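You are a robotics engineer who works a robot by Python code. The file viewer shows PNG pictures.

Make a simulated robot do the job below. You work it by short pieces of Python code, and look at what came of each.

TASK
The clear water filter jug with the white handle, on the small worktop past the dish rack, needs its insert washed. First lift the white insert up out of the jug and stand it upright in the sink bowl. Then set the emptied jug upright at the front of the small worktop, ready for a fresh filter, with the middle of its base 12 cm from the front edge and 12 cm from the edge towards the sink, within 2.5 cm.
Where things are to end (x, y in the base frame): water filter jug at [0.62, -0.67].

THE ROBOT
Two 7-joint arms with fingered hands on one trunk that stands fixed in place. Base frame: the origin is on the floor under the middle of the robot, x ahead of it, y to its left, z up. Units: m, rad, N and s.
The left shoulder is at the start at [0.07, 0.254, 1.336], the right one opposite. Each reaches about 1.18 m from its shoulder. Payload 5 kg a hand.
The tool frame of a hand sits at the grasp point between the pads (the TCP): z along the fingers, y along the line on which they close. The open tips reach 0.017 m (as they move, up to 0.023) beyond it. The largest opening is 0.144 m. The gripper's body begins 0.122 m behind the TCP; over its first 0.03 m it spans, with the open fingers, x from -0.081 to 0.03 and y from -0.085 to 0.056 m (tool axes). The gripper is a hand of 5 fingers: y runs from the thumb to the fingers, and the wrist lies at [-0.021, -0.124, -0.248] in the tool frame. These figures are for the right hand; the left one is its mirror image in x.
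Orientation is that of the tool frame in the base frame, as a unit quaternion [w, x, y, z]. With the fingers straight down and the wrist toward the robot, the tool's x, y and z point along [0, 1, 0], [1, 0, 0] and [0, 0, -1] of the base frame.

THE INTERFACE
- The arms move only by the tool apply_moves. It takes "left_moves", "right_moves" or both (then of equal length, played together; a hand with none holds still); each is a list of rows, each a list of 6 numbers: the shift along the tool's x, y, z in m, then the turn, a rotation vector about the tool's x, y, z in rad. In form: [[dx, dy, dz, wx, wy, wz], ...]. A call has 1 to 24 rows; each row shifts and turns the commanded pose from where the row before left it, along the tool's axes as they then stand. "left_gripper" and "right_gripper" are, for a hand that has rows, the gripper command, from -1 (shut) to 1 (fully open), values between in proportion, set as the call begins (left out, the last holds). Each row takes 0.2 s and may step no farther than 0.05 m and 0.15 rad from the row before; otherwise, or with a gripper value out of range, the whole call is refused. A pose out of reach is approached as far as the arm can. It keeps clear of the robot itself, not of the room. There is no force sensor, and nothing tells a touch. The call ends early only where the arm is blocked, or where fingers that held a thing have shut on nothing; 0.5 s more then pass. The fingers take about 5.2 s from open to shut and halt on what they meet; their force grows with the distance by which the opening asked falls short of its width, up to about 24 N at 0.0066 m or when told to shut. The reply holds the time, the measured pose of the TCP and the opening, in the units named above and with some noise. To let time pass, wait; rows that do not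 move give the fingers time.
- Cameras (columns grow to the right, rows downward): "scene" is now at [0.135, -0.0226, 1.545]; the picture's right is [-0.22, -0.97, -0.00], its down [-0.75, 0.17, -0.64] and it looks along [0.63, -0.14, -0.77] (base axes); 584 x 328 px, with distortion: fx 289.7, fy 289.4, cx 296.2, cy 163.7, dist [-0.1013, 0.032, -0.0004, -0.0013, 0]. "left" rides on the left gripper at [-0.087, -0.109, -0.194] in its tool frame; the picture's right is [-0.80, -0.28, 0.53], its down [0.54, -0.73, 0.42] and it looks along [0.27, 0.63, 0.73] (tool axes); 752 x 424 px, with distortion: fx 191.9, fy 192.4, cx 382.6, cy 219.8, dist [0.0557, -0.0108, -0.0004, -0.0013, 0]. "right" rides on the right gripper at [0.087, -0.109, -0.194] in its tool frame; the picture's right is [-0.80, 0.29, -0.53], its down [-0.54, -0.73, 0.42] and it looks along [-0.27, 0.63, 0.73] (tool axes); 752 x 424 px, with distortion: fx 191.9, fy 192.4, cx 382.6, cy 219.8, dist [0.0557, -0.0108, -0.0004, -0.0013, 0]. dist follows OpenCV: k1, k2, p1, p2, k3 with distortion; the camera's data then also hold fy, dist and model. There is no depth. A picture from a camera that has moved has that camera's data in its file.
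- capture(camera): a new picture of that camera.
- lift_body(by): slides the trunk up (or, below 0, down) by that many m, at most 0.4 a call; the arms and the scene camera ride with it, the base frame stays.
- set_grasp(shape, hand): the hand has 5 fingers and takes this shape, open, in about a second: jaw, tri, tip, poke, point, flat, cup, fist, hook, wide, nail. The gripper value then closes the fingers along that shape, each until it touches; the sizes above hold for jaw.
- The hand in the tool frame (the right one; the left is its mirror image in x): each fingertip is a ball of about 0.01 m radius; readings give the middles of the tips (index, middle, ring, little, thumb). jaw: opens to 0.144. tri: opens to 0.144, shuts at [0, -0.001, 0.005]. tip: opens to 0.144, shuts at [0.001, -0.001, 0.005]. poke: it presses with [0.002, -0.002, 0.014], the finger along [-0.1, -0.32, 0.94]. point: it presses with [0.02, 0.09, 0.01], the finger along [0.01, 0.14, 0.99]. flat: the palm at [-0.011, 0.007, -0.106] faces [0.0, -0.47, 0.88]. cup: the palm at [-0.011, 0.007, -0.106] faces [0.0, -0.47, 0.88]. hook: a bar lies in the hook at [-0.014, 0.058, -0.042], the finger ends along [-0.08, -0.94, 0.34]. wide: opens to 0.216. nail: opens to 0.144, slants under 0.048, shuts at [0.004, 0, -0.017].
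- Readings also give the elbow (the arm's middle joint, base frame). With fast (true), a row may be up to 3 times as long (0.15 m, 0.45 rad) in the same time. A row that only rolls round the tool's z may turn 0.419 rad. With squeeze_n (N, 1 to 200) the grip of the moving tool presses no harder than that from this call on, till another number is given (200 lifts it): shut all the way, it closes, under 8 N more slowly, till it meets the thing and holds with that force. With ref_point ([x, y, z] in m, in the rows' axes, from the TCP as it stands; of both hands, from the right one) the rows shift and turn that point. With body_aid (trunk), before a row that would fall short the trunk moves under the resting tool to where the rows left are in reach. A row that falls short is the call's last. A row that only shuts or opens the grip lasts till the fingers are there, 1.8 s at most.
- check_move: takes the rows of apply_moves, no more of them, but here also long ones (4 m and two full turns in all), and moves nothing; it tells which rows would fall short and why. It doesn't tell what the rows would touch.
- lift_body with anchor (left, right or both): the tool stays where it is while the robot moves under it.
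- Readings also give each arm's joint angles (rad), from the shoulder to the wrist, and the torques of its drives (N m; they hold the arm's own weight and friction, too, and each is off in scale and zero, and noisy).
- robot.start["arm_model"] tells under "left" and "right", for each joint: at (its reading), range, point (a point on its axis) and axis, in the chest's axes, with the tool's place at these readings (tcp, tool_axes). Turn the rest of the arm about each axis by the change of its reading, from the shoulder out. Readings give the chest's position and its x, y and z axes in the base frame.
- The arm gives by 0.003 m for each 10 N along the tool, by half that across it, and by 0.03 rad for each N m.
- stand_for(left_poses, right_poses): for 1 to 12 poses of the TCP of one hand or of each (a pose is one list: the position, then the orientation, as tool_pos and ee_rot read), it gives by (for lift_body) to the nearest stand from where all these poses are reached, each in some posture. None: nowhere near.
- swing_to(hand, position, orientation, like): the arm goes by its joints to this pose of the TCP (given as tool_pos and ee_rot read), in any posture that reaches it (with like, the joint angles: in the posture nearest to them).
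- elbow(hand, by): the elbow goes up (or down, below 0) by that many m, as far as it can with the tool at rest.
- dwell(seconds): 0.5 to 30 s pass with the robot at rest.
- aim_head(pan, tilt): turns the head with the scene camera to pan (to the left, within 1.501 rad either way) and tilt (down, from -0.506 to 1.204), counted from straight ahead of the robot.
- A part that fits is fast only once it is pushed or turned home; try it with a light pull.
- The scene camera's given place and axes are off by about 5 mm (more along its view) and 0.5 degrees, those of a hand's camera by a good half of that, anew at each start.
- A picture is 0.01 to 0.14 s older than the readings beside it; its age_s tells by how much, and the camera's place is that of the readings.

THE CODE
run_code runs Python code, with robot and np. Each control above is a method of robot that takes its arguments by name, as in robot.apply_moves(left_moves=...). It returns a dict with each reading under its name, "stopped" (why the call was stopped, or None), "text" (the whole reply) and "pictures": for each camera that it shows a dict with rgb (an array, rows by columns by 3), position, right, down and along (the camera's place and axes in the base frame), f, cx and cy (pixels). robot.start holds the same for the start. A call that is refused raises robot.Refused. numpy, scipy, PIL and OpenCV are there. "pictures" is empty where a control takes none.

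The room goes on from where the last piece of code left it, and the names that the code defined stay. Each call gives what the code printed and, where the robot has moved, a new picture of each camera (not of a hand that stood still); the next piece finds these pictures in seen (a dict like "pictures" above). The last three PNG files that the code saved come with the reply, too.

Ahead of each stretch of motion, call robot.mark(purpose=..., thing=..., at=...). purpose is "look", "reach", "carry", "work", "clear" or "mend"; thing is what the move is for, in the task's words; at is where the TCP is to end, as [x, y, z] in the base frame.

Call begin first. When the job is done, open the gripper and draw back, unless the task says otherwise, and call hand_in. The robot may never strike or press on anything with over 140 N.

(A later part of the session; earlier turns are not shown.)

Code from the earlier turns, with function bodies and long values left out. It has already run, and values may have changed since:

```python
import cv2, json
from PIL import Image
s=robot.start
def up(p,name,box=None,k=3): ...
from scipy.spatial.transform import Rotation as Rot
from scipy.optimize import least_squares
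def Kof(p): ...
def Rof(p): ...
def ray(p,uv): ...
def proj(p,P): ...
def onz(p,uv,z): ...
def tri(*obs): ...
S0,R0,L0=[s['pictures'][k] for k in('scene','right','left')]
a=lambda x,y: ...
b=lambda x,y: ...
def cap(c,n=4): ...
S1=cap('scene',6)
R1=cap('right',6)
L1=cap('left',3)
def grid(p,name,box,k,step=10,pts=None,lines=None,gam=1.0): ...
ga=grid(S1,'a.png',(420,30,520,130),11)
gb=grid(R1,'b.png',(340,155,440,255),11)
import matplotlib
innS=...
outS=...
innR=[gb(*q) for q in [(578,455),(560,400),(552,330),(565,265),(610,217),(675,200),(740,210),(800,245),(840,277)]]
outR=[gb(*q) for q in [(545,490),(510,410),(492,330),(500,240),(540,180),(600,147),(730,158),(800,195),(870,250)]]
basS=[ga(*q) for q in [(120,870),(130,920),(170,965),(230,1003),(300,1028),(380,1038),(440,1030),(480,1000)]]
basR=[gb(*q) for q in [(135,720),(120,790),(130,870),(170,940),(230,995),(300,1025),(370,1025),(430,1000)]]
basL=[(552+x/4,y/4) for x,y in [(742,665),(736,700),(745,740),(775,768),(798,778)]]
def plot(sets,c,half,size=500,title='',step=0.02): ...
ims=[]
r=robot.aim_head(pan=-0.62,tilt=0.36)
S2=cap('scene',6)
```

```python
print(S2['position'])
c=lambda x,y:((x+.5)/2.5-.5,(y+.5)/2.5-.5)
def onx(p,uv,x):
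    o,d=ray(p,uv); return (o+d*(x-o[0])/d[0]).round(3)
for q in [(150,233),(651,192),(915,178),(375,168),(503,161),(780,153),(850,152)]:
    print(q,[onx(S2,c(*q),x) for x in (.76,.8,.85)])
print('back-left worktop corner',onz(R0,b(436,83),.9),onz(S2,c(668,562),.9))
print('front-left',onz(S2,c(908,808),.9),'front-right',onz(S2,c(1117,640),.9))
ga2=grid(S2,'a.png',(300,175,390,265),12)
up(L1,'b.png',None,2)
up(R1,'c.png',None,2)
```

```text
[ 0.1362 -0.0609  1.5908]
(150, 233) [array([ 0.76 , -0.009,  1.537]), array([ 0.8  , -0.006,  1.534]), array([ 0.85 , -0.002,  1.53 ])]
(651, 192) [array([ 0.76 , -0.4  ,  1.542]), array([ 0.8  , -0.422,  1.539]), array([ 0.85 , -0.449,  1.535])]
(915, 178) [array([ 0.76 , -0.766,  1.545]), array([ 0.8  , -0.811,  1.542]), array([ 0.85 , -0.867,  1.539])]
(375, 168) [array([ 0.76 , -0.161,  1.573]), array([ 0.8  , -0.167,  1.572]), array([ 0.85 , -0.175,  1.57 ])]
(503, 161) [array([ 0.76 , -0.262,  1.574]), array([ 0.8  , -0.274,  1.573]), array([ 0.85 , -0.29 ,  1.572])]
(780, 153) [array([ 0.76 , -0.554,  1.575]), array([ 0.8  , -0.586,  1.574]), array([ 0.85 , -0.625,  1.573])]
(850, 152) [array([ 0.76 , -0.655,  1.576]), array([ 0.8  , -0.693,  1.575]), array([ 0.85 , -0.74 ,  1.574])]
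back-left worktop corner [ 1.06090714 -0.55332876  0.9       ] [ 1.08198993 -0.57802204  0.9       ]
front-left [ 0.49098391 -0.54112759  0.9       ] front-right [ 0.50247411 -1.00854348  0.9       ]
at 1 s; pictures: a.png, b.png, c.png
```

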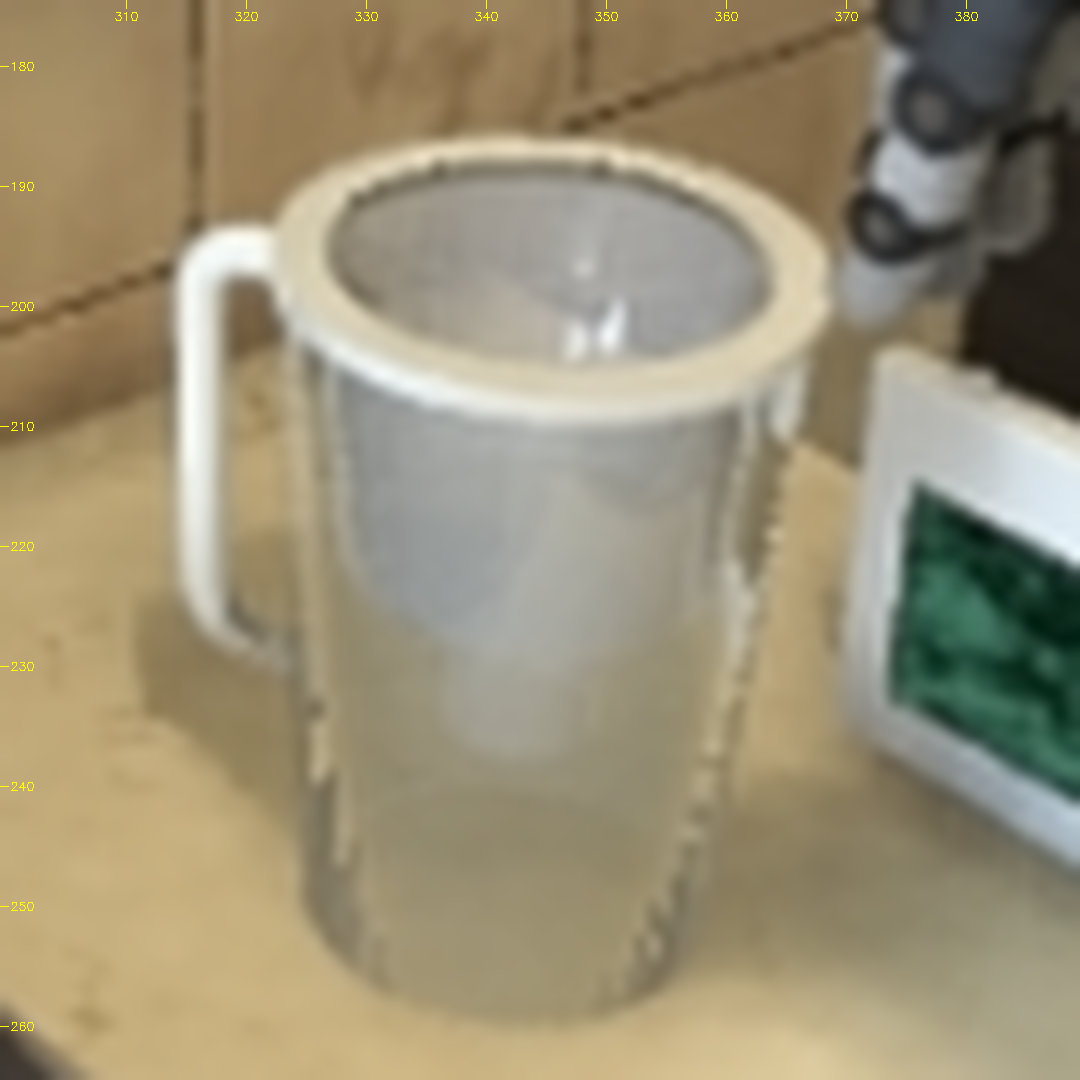

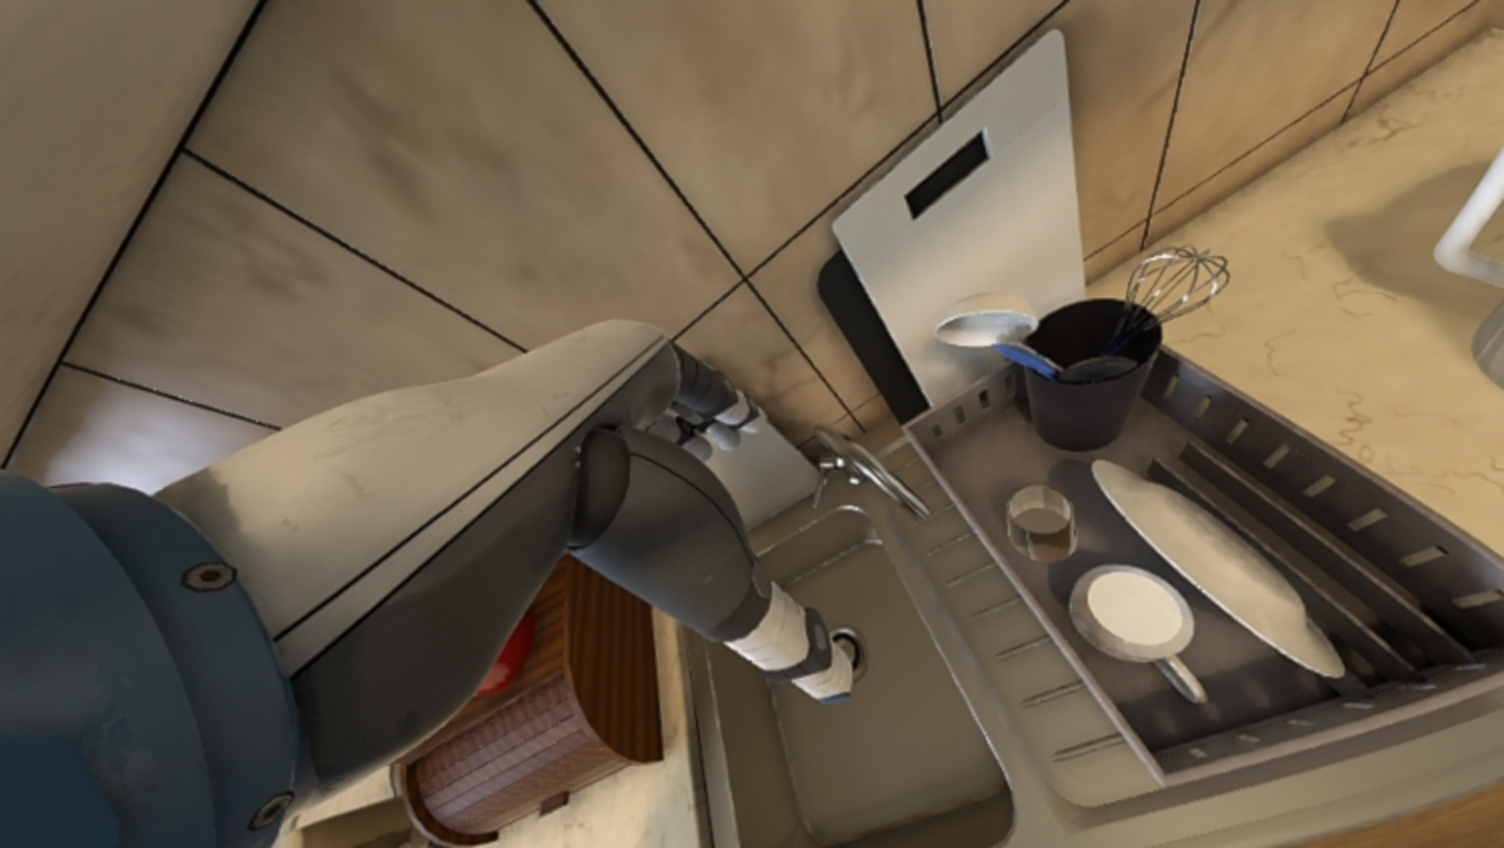

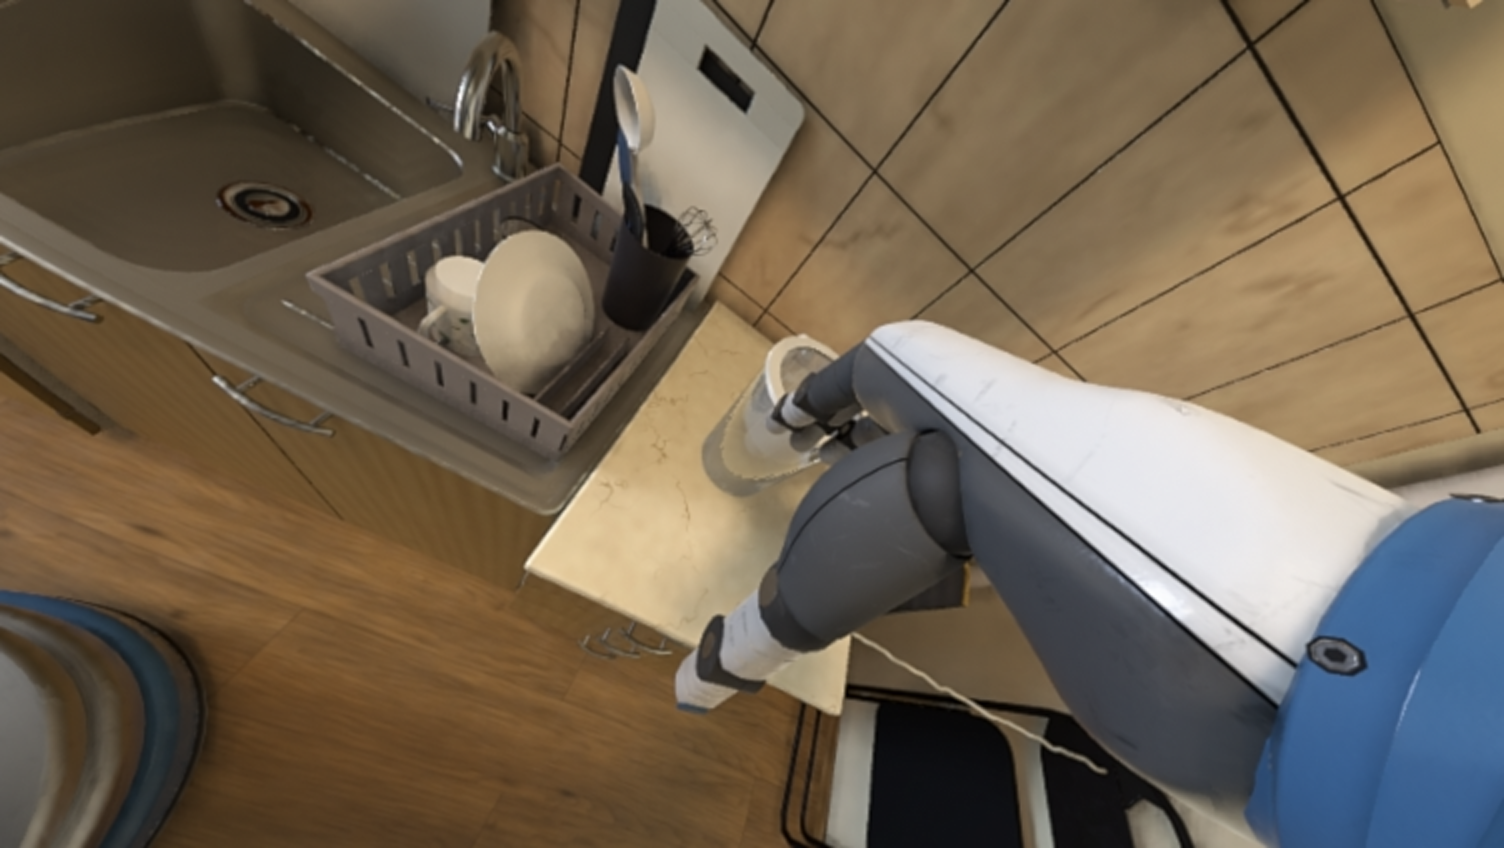

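```python
d2=lambda x,y:((x+.5)/2-.5,(y+.5)/2-.5)
print('cab corner',tri((S2,c(915,178)),(R1,d2(1472,6))))
cand={'S2':[c(*q) for q in [(688,365),(793,342),(882,323),(952,309),(1011,297),(692,526),(872,462),(966,163)]],
'R1':[d2(*q) for q in [(875,170),(973,270),(1055,351),(1250,45),(1340,197),(1413,313),(765,311),(1437,143),(1501,281),(562,140)]],
'L1':[d2(*q) for q in [(746,277),(940,115),(1149,222),(1364,78)]],
'S1':[c(*q) for q in [(975,140),(1203,115),(712,171),(1096,126)]]}
V={'S1':S1,'S2':S2,'R1':R1,'L1':L1}
for k in cand:
    for q in cand[k]: print(k,np.round(q,1),onx(V[k],q,1.09))
up(S1,'a.png',(230,0,584,220),4)
up(S2,'b.png',(150,110,470,328),4.5)
```

```text
cab corner (array([ 0.7887, -0.7964,  1.5421]), [0.0015, 0.0015])
S2 [274.9 145.7] [ 1.09  -0.634  1.244]
S2 [316.9 136.5] [ 1.09  -0.851  1.248]
S2 [352.5 128.9] [ 1.09  -1.074  1.25 ]
S2 [380.5 123.3] [ 1.09  -1.284  1.251]
S2 [404.1 118.5] [ 1.09  -1.494  1.253]
S2 [276.5 210.1] [ 1.09  -0.633  0.949]
S2 [348.5 184.5] [ 1.09  -1.073  0.954]
S2 [386.1  64.9] [ 1.09  -1.286  1.547]
R1 [437.2  84.8] [ 1.09  -0.641  1.233]
R1 [486.2 134.8] [ 1.09  -0.861  1.233]
R1 [527.2 175.2] [ 1.09  -1.078  1.233]
R1 [624.8  22.2] [ 1.09 -0.86  1.53]
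R1 [669.8  98.2] [ 1.09  -1.079  1.529]
R1 [706.2 156.2] [ 1.09  -1.296  1.531]
R1 [382.2 155.2] [ 1.09  -0.641  0.932]
R1 [718.2  71.2] [ 1.09  -1.079  1.596]
R1 [750.2 140.2] [ 1.09  -1.301  1.596]
R1 [280.8  69.8] [ 1.09  -0.207  0.941]
L1 [372.8 138.2] [ 1.09  -0.213  1.236]
L1 [469.8  57.2] [ 1.09  -0.428  1.231]
L1 [574.2 110.8] [ 1.09  -0.646  0.931]
L1 [681.8  38.8] [ 1.09  -0.863  0.935]
S1 [389.7  55.7] [ 1.09  -0.626  0.949]
S1 [480.9  45.7] [ 1.09  -1.068  0.954]
S1 [284.5  68.1] [ 1.09  -0.194  0.947]
S1 [438.1  50.1] [ 1.09  -0.851  0.952]
at 1 s; pictures: a.png, b.png
```

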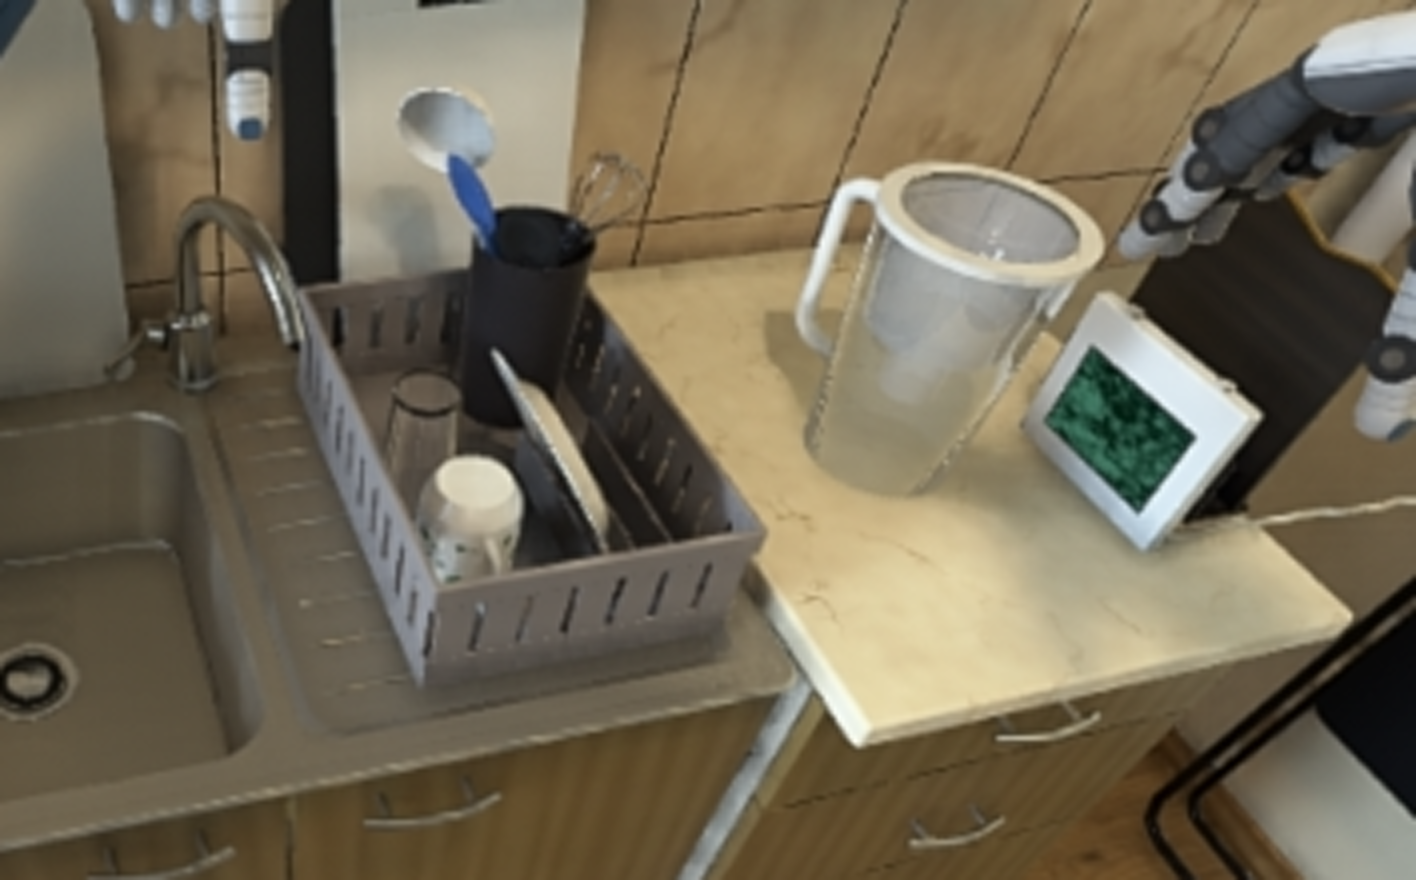

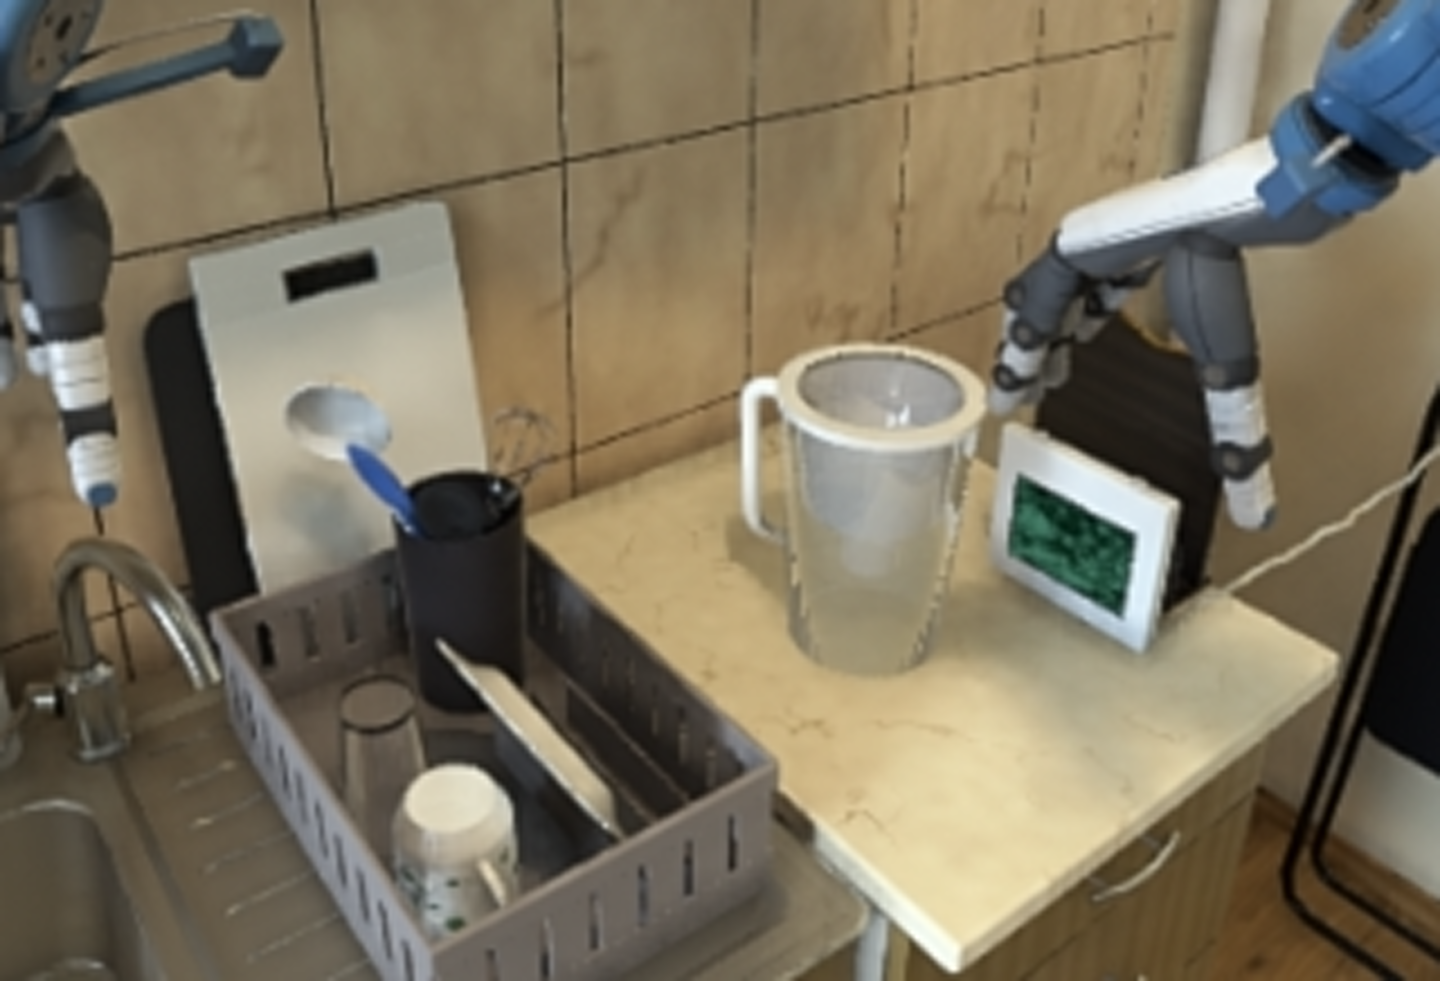

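```python
s1=lambda x,y:(230+(x+.5)/4-.5,(y+.5)/4-.5)
s2=lambda x,y:(150+(x+.5)/4.5-.5,110+(y+.5)/4.5-.5)
r3=lambda x,y:((x+.5)/3-.5,(y+.5)/3-.5)
l3=lambda x,y:(330+(x+.5)/3-.5,130+(y+.5)/3-.5)
l4=lambda x,y:(552+(x+.5)/4-.5,(y+.5)/4-.5)
CAM={'S1':'scene','S2':'scene','R1':'right','L1':'left'}
# tile obs: (view, iy, iz, uv)
T=[('S2',2,1,s2(564,162)),('S2',3,1,s2(752,122)),('S2',4,1,s2(909,89)),('S2',5,1,s2(1036,62)),('S2',2,0,s2(574,455)),('S2',0,0,s2(117,610)),
('S1',2,0,s1(641,223)),('S1',0,0,s1(220,273)),
('R1',2,1,d2(875,170)),('R1',3,1,d2(973,270)),('R1',4,1,d2(1055,351)),('R1',3,2,d2(1250,45)),('R1',4,2,d2(1340,197)),('R1',5,2,d2(1413,313)),('R1',2,0,b(531,101)),
('L1',0,1,d2(746,277)),('L1',1,1,d2(940,115)),('L1',2,0,l4(90,434)),('L1',3,0,l4(519,153))]
F={'rackFR':[('S1',s1(765,529)),('S2',s2(776,762)),('R1',r3(854,637))],
'rackFL':[('S1',s1(437,590)),('S2',s2(431,948)),('R1',r3(462,412)),('L1',l3(756,784))],
'rackBL':[('S1',s1(299,288)),('S2',s2(211,612)),('R1',r3(837,245)),('L1',l3(365,250))],
'mug':[('S1',s1(474,480)),('S2',s2(453,797)),('L1',l3(712,519))],
'wFL':[('S1',s1(866,733)),('S2',s2(959,952)),('R1',b(55,607))],
'wFR':[('S1',s1(1351,614)),('S2',s2(1337,655)),('R1',b(682,908))],
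'cab':[('S2',c(915,178)),('R1',d2(1472,6))],
'slot':[('S2',s2(331,277)),('R1',r3(1089,117)),('L1',d2(947,174))],
'drain':[('S1',s1(31,681)),('R1',r3(396,307))],
}
def adj(p,o):
    R=Rof(p)@Rot.from_rotvec(o[3:]).as_matrix(); q=dict(p)
    q['position']=p['position']+Rof(p)@o[:3]; q['right'],q['down'],q['along']=R.T; return q
def pose(r,h='right'):
    q=r[h+'_ee_rot'];return np.array(r[h+'_tool_pos']),Rot.from_quat([q[1],q[2],q[3],q[0]]).as_matrix()
def tips(r,h='right'):
    P,R=pose(r,h);return P+np.array(r[h+'_fingertips'])@R.T
KN=[('S2',s2(1251,505),tips(r)[4],1.2),('S2',s2(96,482),tips(r,'left')[4],1.2),('S1',s1(1384,413),tips(s)[4],1.5),('S1',s1(249,116),tips(s,'left')[4],1.2),('S2',s2(1008,396),tips(r)[0],1.2)]
SIG={'scene':np.array([.004,.004,.007,.007,.007,.007]),'right':np.array([.002,.002,.004,.004,.004,.004]),'left':np.array([.002,.002,.004,.004,.004,.004])}
def bundle(extra=None,e0=()):
    names=list(F); cams=list(SIG)
    x0=np.r_[np.zeros(18),1.09,-.21,-.217,.935,.3,np.ravel([tri(*[(V[v],uv) for v,uv in F[n]])[0] for n in names]),e0]
    def un(x):
        O={cn:x[6*i:6*i+6] for i,cn in enumerate(cams)}
        return O,{v:adj(V[v],O[CAM[v]]) for v in V},x[18:23],dict(zip(names,x[23:23+3*len(names)].reshape(-1,3))),x[23+3*len(names):]
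    def res(x):
        O,W,t,P,e=un(x);E=[O[k]/SIG[k] for k in cams]
        for v,i,j,uv in T:E.append((proj(W[v],[t[0],t[1]+i*t[2],t[3]+j*t[4]])[0]-uv)/.5)
        for n in names:
            for v,uv in F[n]:E.append((proj(W[v],P[n])[0]-uv)/.7)
        for v,uv,X,sg in KN:E.append((proj(W[v],X)[0]-uv)/sg)
        if extra:E.append(extra(W,e))
        return np.concatenate(E)
    so=least_squares(res,x0,loss='soft_l1');print('rms',np.sqrt(np.mean(so.fun**2)),'max',np.abs(so.fun).max())
    return un(so.x)+(so,)
O,W,t,PF,e,so=bundle()
np.set_printoptions(precision=4,suppress=True,linewidth=160)
print(O,t);[print(k,v) for k,v in PF.items()]
```

```text
rms 0.6551054859330306 max 3.0303067113744646
{'scene': array([ 0.0019,  0.0027,  0.0034, -0.007 ,  0.0046,  0.0067]), 'right': array([ 0.002 ,  0.002 ,  0.0032, -0.0009,  0.    ,  0.0018]), 'left': array([-0.0035,  0.0039,  0.0001, -0.0023, -0.0009, -0.0025])} [ 1.0981 -0.2053 -0.2209  0.9279  0.3004]
rackFR [ 0.6263 -0.5076  0.9673]
rackFL [ 0.6277 -0.258   0.9653]
rackBL [ 1.0006 -0.258   0.9644]
mug [ 0.7292 -0.3248  0.9602]
wFL [ 0.5003 -0.5565  0.8733]
wFR [ 0.4996 -1.0236  0.8803]
cab [ 0.7716 -0.7894  1.5321]
slot [ 1.0814 -0.4148  1.1836]
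drain [0.8213 0.0368 0.7118]
at 1 s; pictures: none, as the robot has not moved
```

```python
innS2=[ga2(*q) for q in [(326,250),(345,205),(420,168),(520,156),(620,167),(700,194),(755,235),(775,283),(750,325),(680,356),(590,365),(500,356),(410,328),(350,290)]]
outS2=[ga2(*q) for q in [(273,245),(295,198),(350,163),(430,140),(520,133),(620,143),(720,172),(795,220),(830,280)]]
basS2=[ga2(*q) for q in [(303,900),(330,955),(390,1000),(460,1020),(540,1024),(620,1003),(675,965)]]
def circ(cx,cy,z,r,n=48):
    a_=np.linspace(0,2*np.pi,n,endpoint=False);return np.c_[cx+r*np.cos(a_),cy+r*np.sin(a_),np.full(n,z)]
def cdist(p,pts,C):
    uv=proj(p,C);out=[]
    A_=uv;B_=np.roll(uv,-1,0);D=B_-A_
    for q in pts:
        tt=np.clip(((q-A_)*D).sum(1)/(D*D).sum(1),0,1);dd=q-(A_+tt[:,None]*D);n=np.linalg.norm(dd,axis=1);i=n.argmin()
        out.append(n[i]*np.sign(D[i,0]*dd[i,1]-D[i,1]*dd[i,0]))
    return np.array(out)
CO={'inn':[('S1',innS),('S2',innS2),('R1',innR)],'out':[('S1',outS[:10]),('S2',outS2),('R1',outR[4:])],'bas':[('S1',basS[:7]),('S2',basS2),('R1',basR[:7]),('L1',basL[:4])]}
def ex(W,e):
    cx,cy,zt,ri,ro,zb,rb=e[:7];C={'inn':circ(cx,cy,zt,ri,96),'out':circ(cx,cy,zt,ro,96),'bas':circ(cx,cy,zb,rb,96)}
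    return np.concatenate([cdist(W[v],np.array(pts),C[k])/.8 for k in CO for v,pts in CO[k]])
O,W,t,PF,e,so=bundle(ex,[.775,-.73,1.11,.064,.082,.89,.065])
print(O,t);[print(k,v) for k,v in PF.items()];print(e)
cov=np.linalg.inv(so.jac.T@so.jac);print(np.sqrt(np.diag(cov))[-7:])
cx,cy,zt,ri,ro,zb,rb=e
M=[circ(cx,cy,zt,ro),circ(cx,cy,zt-.008,ro),circ(cx,cy,zb,rb),circ(cx,cy,zt-.09,.058),circ(cx,cy,zt-.15,.024)]
grid(W['S2'],'a.png',(300,175,390,265),12,pts=M);grid(W['S1'],'b.png',(420,30,520,130),11,pts=M);grid(W['R1'],'c.png',(340,155,440,255),11,pts=M)
print('handle top',tri((W['S1'],ga(262,172)),(W['R1'],gb(680,140))))
print('handle low',tri((W['S1'],ga(122,560)),(W['L1'],l4(690,510))))
```

```text
rms 0.5447081751645584 max 2.7402308513376283
{'scene': array([ 0.0019,  0.0018,  0.0036, -0.0082,  0.0049,  0.0061]), 'right': array([ 0.0025,  0.0018,  0.0027, -0.0014, -0.0006,  0.0014]), 'left': array([-0.0035,  0.0033, -0.0004, -0.0041,  0.    , -0.0023])} [ 1.0969 -0.2054 -0.2207  0.9284  0.3   ]
rackFR [ 0.626  -0.5076  0.9675]
rackFL [ 0.6269 -0.2583  0.9662]
rackBL [ 0.9997 -0.2581  0.9646]
mug [ 0.7284 -0.3251  0.9604]
wFL [ 0.4999 -0.5566  0.8735]
wFR [ 0.4995 -1.0242  0.8802]
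cab [ 0.7707 -0.7888  1.5321]
slot [ 1.0805 -0.4148  1.1839]
drain [0.8202 0.0364 0.7125]
[ 0.7672 -0.7285  1.1138  0.065   0.0814  0.8836  0.0633]
[0.0038 0.0038 0.0029 0.0007 0.001  0.0044 0.0013]
handle top (array([ 0.8683, -0.6857,  1.0899]), [0.0002, 0.0002])
handle low (array([ 0.8737, -0.6955,  0.9493]), [0.0005, 0.0005])
at 1 s; pictures: a.png, b.png, c.png
```

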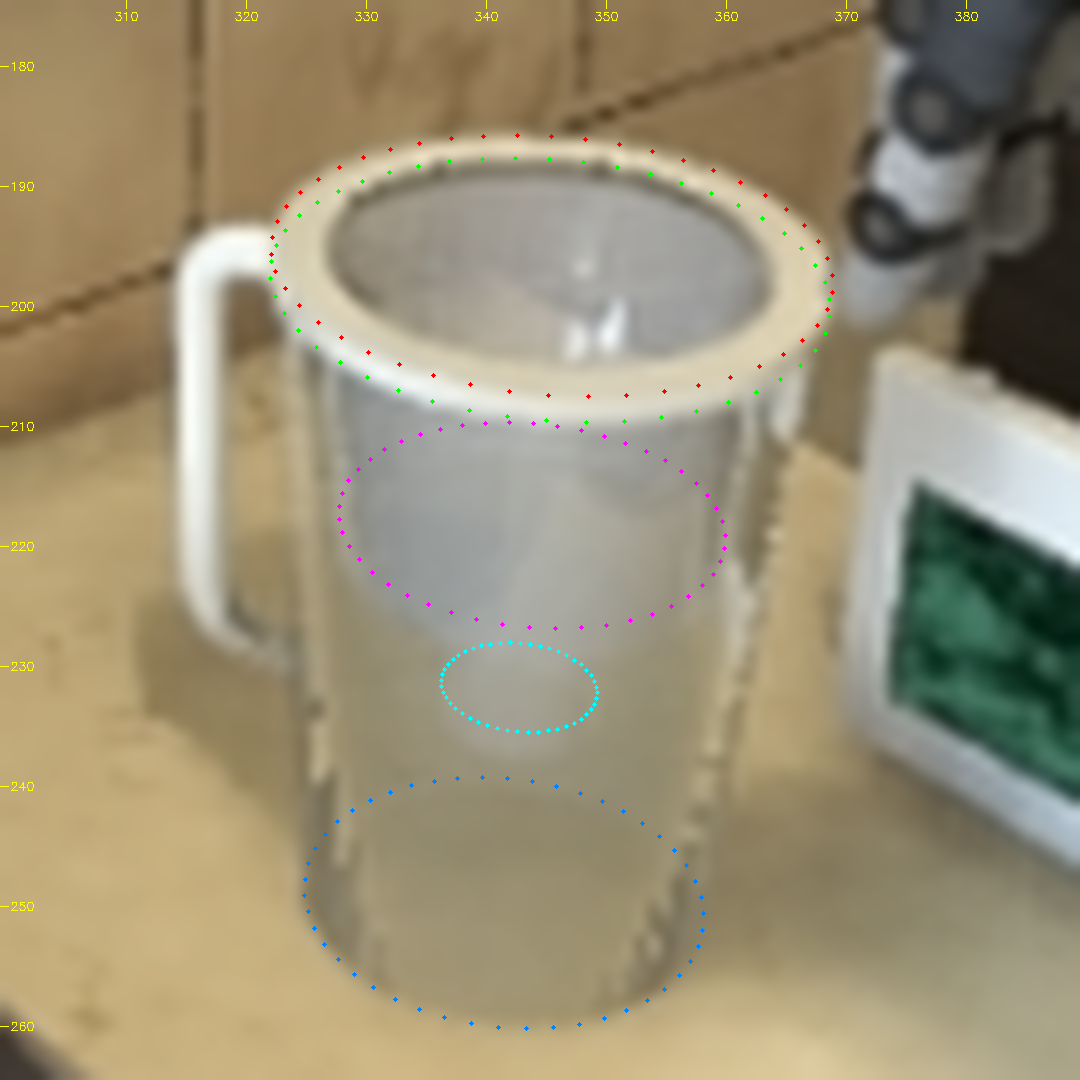

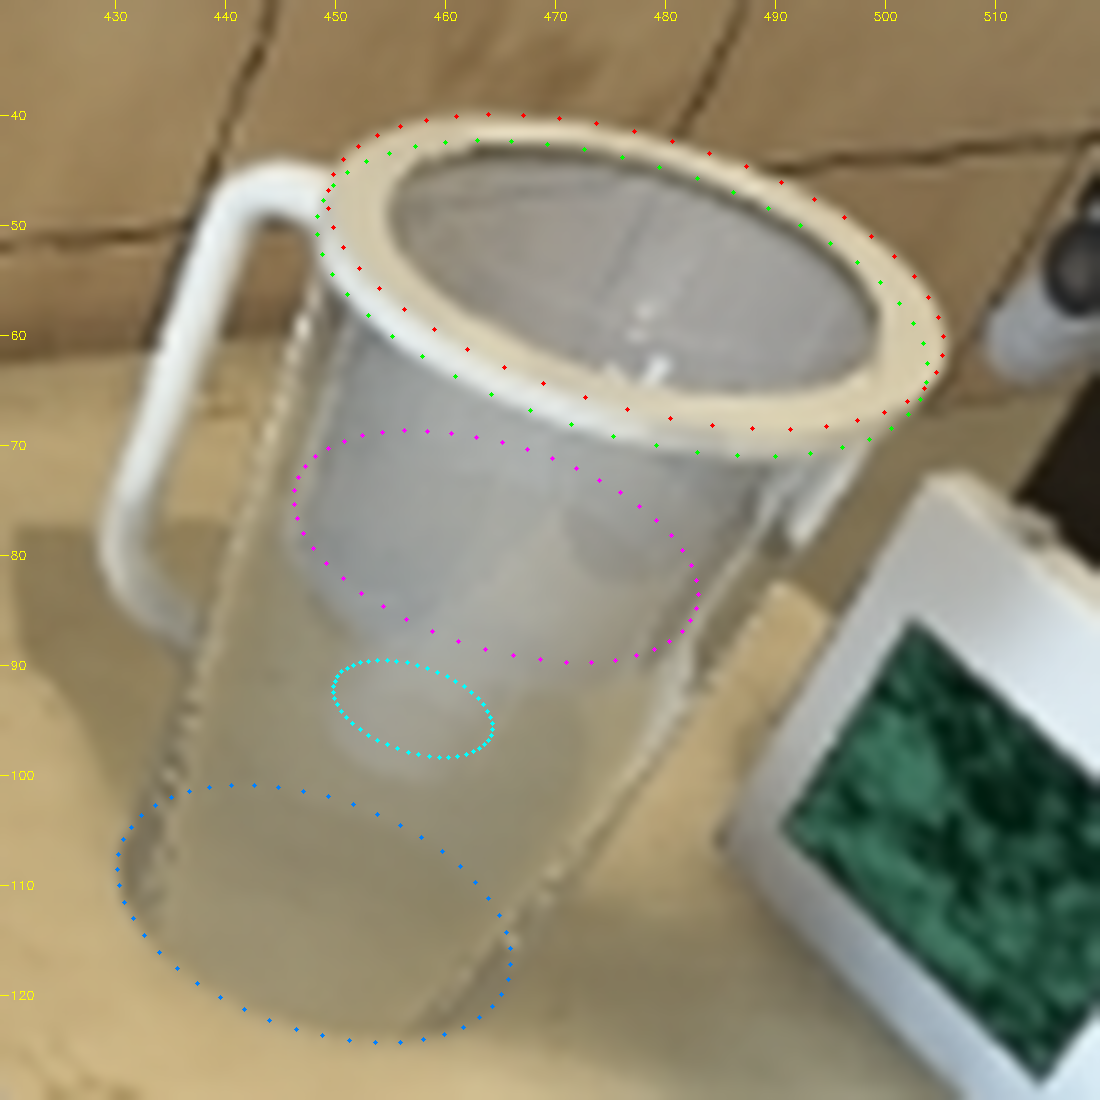

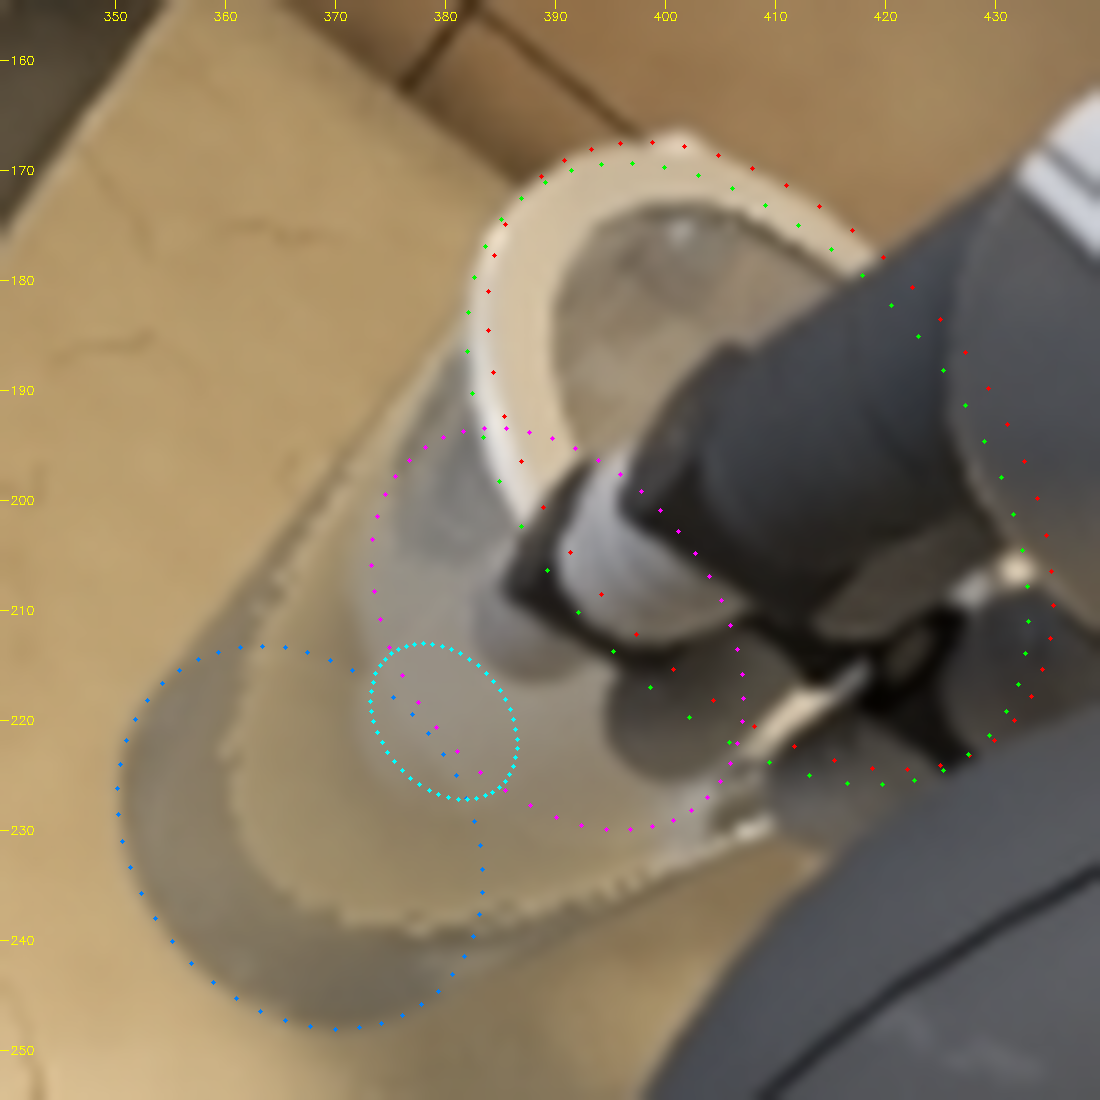

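```python
S=W['S1'];Rr=W['R1'];Ll=W['L1']
print('sink front right corner',tri((S,s1(790,688)),(Rr,r3(825,768))))
print('bowl back right',tri((S,s1(178,420)),(Ll,l3(298,374)),(Rr,r3(694,250))))
print('floor back right',tri((S,s1(168,543)),(Ll,l3(332,423))))
print('floor back left',tri((S,c(490,373)),(Rr,r3(352,153))))
for q in [(442,315),(560,275),(690,268),(718,350),(738,455),(600,497),(440,512),(437,420)]: print('rim',onz(S,c(*q),.855))
for q in [(490,373),(680,340),(718,470),(483,515)]: print('floor',onz(S,c(*q),.715))
print('plate top',tri((S,s1(497,350)),(W['S2'],s2(440,640)),(Rr,r3(770,352))))
print('tap top',tri((S,s1(212,200)),(Rr,r3(742,50))),'tap end',tri((S,s1(292,343)),(Rr,r3(700,205)),(Ll,l3(397,382))))
print('ladle',tri((S,s1(446,127)),(Ll,l3(488,103))))
for q in [(1145,548),(1025,425)]: print('display foot',onz(S,s1(*q),.882))
def Ryaw(deg,tilt=0):
    a_=np.radians(deg);y=np.array([np.cos(a_),np.sin(a_),0]);z=np.array([0,0,-1.]);x=np.cross(y,z)
    return np.c_[x,y,z]@Rot.from_rotvec([np.radians(tilt),0,0]).as_matrix()
def quat(R):
    q=Rot.from_matrix(R).as_quat();return [q[3],q[0],q[1],q[2]]
def rows(P0,R0,poses):
    out=[]
    for P,R in poses:
        out.append([float(v) for v in np.r_[R0.T@(np.array(P)-P0),Rot.from_matrix(R0.T@R).as_rotvec()]]);P0,R0=np.array(P),R
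    return out
P0,Q0=pose(r)
for yaw2 in (0,30):
    plan=[([.767,-.729,1.19],Ryaw(-30)),([.767,-.729,1.10],Ryaw(-30)),([.767,-.729,1.29],Ryaw(-30)),([.69,-.5,1.29],Ryaw(-15)),([.69,-.2,1.25],Ryaw(yaw2/2)),([.72,.04,1.1],Ryaw(yaw2)),([.72,.04,.86],Ryaw(yaw2))]
    print(robot.check_move(right_moves=rows(P0,Q0,plan))['text'])
```

```text
sink front right corner (array([ 0.5671, -0.5402,  0.8478]), [0.002, 0.002])
bowl back right (array([ 0.9711, -0.1348,  0.865 ]), [0.0039, 0.0027, 0.0021])
floor back right (array([ 0.9593, -0.1154,  0.7186]), [0.0011, 0.0011])
floor back left (array([0.9432, 0.181 , 0.727 ]), [0.003, 0.003])
rim [0.949  0.2156 0.855 ]
rim [0.9945 0.0464 0.855 ]
rim [ 0.9642 -0.1417  0.855 ]
rim [ 0.7906 -0.1465  0.855 ]
rim [ 0.6187 -0.1334  0.855 ]
rim [0.5977 0.0303 0.855 ]
rim [0.6182 0.2085 0.855 ]
rim [0.7552 0.2157 0.855 ]
floor [0.9594 0.1851 0.715 ]
floor [ 0.9604 -0.1167  0.715 ]
floor [ 0.6988 -0.1229  0.715 ]
floor [0.6989 0.1984 0.715 ]
plate top (array([ 0.7704, -0.3473,  1.038 ]), [0.0059, 0.0086, 0.0143])
tap top (array([ 0.978 , -0.1786,  1.071 ]), [0.0001, 0.0001]) tap end (array([ 0.8684, -0.2196,  1.0042]), [0.0024, 0.0029, 0.0026])
ladle (array([ 0.944 , -0.3571,  1.1282]), [0.0006, 0.0006])
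display foot [ 0.6051 -0.898   0.882 ]
display foot [ 0.7694 -0.8975  0.882 ]
right hand would fall short: row 1, 2, 3, 4, 5, 6, 7 (row 1: joint 2, 7 at its end (1 is at the shoulder); short by 0.056 m and 0.122 rad; another posture of the arm reaches the last pose; with body_aid the robot looks for a place from which the rows are in reach)
right fingertips at the last pose, as now bent (base frame): [[0.802, 0.049, 0.858], [0.803, 0.024, 0.857], [0.804, 0.001, 0.863], [0.801, -0.021, 0.889], [0.638, 0.04, 0.859]]
right hand would fall short: row 1, 2, 3, 4, 5, 6, 7 (row 1: joint 2, 7 at its end (1 is at the shoulder); short by 0.056 m and 0.122 rad; another posture of the arm reaches the last pose; with body_aid the robot looks for a place from which the rows are in reach)
right fingertips at the last pose, as now bent (base frame): [[0.787, 0.088, 0.858], [0.8, 0.067, 0.857], [0.812, 0.048, 0.863], [0.821, 0.027, 0.889], [0.649, -0.001, 0.859]]
at 1 s; pictures: scene
```

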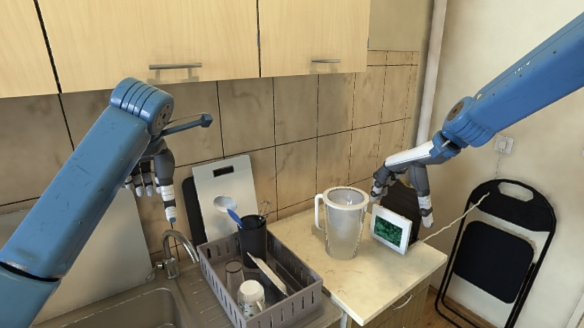

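```python
AM=s['arm_model']
def fk(q,h='right',rd=None,dz=0):
    rd=rd or r; m=AM[h];R=np.eye(3);tt=np.zeros(3);pts=[]
    for i in range(7):
        p=np.array(m['point'][i]);ax=np.array(m['axis'][i]);ax=ax/np.linalg.norm(ax)
        pts.append(R@p+tt)
        Ri=cv2.Rodrigues(ax*(q[i]-m['at'][i]))[0]
        tt=tt+R@(p-Ri@p);R=R@Ri
    C=np.array(rd['chest axes']).T;c0=np.array(rd['chest position'])+[0,0,dz]
    return c0+C@(R@np.array(m['tcp'])+tt),C@R@np.array(m['tool_axes']).T,c0+np.array(pts)@C.T
print(fk(r['right_joint angles']))
def ik(P,R,q0,h='right',dz=0,w=0.002):
    lo,hi=np.array(AM[h]['range']).T;q0=np.clip(q0,lo+1e-3,hi-1e-3)
    def f(q):
        p,Rq,_=fk(q,h,dz=dz);return np.r_[p-P,.3*cv2.Rodrigues(R.T@Rq)[0].ravel(),w*(q-q0)]
    so=least_squares(f,q0,bounds=(lo,hi),max_nfev=60);return so.x,np.linalg.norm(so.fun[:6])
rng=np.random.default_rng(0);lo,hi=np.array(AM['right']['range']).T
def sols(P,R,n=30,h='right',dz=0):
    out=[]
    for i in range(n):
        q,er=ik(np.array(P),R,rng.uniform(lo,hi),h,dz)
        if er<.002: out.append(q)
    return sorted(out,key=lambda q:(q[5]>0,fk(q,h,dz=dz)[2][3][2]))
for P,R in [(P0,Q0),([.767,-.729,1.10],Ryaw(-30)),([.72,.04,.86],Ryaw(20))]:
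    print(P)
    for q in sols(P,R,25): print(q.round(2),fk(q)[2][3].round(2),round(min((q-lo).min(),(hi-q).min()),2))
```

```text
(array([ 0.5021, -0.6554,  1.214 ]), array([[ 0.0002,  1.    ,  0.0021],
       [ 1.    , -0.0002,  0.0005],
       [ 0.0005,  0.0021, -1.    ]]), array([[ 0.0698, -0.1719,  1.3354],
       [ 0.0698, -0.2539,  1.3353],
       [ 0.0587, -0.3299,  1.4528],
       [ 0.0595, -0.5279,  1.7163],
       [ 0.1674, -0.5932,  1.6497],
       [ 0.3772, -0.6769,  1.4619],
       [ 0.4104, -0.6768,  1.4181]]))
[ 0.5081 -0.6587  1.2099]
[ 0.27  0.92  0.71  2.01  1.08 -2.   -0.02] [ 0.17 -0.64  1.09] 0.0
[ 0.01  1.07  0.77  2.01  1.24 -1.8   0.07] [ 0.1  -0.68  1.13] 0.2
[-0.78  1.27  1.26  2.01  1.46 -1.43  0.15] [ 0.   -0.71  1.25] 0.37
[ 2.43  0.04  1.93  2.01 -1.62 -1.15 -2.  ] [ 0.38 -0.31  1.68] 0.44
[ 0.16  2.48 -0.73  2.01  2.86 -0.36 -0.67] [ 0.04 -0.56  1.69] 0.0
[ 2.97  0.37  2.28  2.01 -2.22 -0.51 -1.7 ] [ 0.17 -0.45  1.75] 0.0
[-0.48  1.23  1.04  2.01 -1.75  1.54 -3.  ] [ 0.03 -0.71  1.21] 0.0
[-0.9   1.28  1.34  2.01 -1.66  1.39 -2.98] [-0.   -0.71  1.27] 0.02
[ 1.53  1.87 -1.26  2.01 -1.54  1.18 -2.98] [-0.03 -0.71  1.35] 0.03
[ 1.7  -0.02  1.39  2.01  1.99  1.92  1.28] [ 0.53 -0.28  1.4 ] 0.09
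[ 1.14  1.93 -0.99  2.01 -1.46  1.03 -2.99] [-0.05 -0.7   1.41] 0.01
[ 1.95 -0.05  1.57  2.01  1.82  1.67  1.19] [ 0.51 -0.27  1.51] 0.34
[ 0.11  2.53 -0.74  2.01 -0.07  0.35  2.28] [ 0.06 -0.54  1.7 ] 0.04
[ 0.07  2.57 -0.75  2.01  0.12  0.35  2.12] [ 0.07 -0.53  1.72] 0.0
[2.97 0.37 2.28 2.01 0.92 0.51 1.44] [ 0.17 -0.45  1.75] 0.0
[2.97 0.37 2.28 2.01 0.92 0.51 1.44] [ 0.17 -0.45  1.75] 0.0
[0.767, -0.729, 1.1]
[ 1.22  1.31 -1.1   1.45  1.07 -1.18  0.69] [ 0.22 -0.7   1.3 ] 0.83
[ 1.46  1.33 -1.4   1.45  1.13 -1.12  0.72] [ 0.22 -0.7   1.32] 0.89
[ 1.54  1.33 -1.5   1.45  1.14 -1.1   0.73] [ 0.22 -0.7   1.33] 0.91
[ 1.67  1.33 -1.66  1.45  1.17 -1.07  0.75] [ 0.22 -0.7   1.35] 0.9
[ 1.94  1.31 -2.01  1.45  1.24 -1.    0.78] [ 0.22 -0.7   1.38] 0.55
[-1.15  1.84  1.06  1.45  1.25 -0.98  0.79] [ 0.22 -0.7   1.38] 0.0
[ 2.28  1.23 -2.49  1.45  1.36 -0.87  0.83] [ 0.22 -0.69  1.43] 0.07
[ 2.15  0.17  2.3   1.45 -1.68 -0.54 -1.14] [ 0.47 -0.36  1.57] 0.27
[-0.69  2.52 -0.29  1.44  2.52 -0.23  0.37] [ 0.33 -0.53  1.6 ] 0.04
[ 0.78  1.15 -0.42  1.45 -2.28  1.37 -2.59] [ 0.24 -0.68  1.21] 0.41
[ 1.72  1.33 -1.74  1.45 -1.96  1.06 -2.39] [ 0.22 -0.7   1.35] 0.61
[ 1.68 -0.05  1.67  1.45  2.    1.1   2.12] [ 0.54 -0.27  1.38] 0.36
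[ 2.16  1.27 -2.31  1.45 -1.84  0.93 -2.33] [ 0.22 -0.69  1.41] 0.26
[2.   0.06 2.1  1.45 1.67 0.74 2.  ] [ 0.5  -0.31  1.51] 0.46
[2.11 0.14 2.24 1.45 1.53 0.6  1.99] [ 0.48 -0.34  1.55] 0.32
[2.14 0.16 2.29 1.45 1.47 0.55 2.  ] [ 0.47 -0.36  1.56] 0.28
[2.32 0.36 2.57 1.45 0.93 0.29 2.25] [ 0.41 -0.44  1.61] 0.0
[0.72, 0.04, 0.86]
[ 0.33 -0.16 -0.36  1.75 -0.05 -1.48  0.03] [ 0.25 -0.17  0.91] 0.24
[ 0.27 -0.37 -0.18  1.75 -0.2  -1.45 -0.21] [ 0.22 -0.08  0.93] 0.03
[ 0.46  0.08 -0.61  1.75  0.15 -1.46  0.32] [ 0.3  -0.27  0.93] 0.48
[ 0.27 -0.4  -0.15  1.75 -0.22 -1.44 -0.24] [ 0.22 -0.07  0.93] 0.0
[ 0.53  0.17 -0.72  1.75  0.23 -1.44  0.44] [ 0.33 -0.31  0.95] 0.57
[ 1.01  0.44 -1.37  1.75  0.54 -1.22  0.99] [ 0.44 -0.42  1.11] 0.76
[ 1.13  0.46 -1.51  1.75  0.59 -1.16  1.09] [ 0.46 -0.43  1.15] 0.76
[ 1.12  0.46 -1.51  1.75 -2.55  1.16 -2.06] [ 0.46 -0.43  1.15] 0.31
[ 1.71  0.27 -2.27  1.75 -2.41  0.77 -1.46] [ 0.53 -0.35  1.38] 0.3
[ 1.9   0.05 -2.57  1.75 -2.48  0.56 -1.07] [ 0.52 -0.26  1.46] 0.0
at 1 s; pictures: none, as the robot has not moved
```

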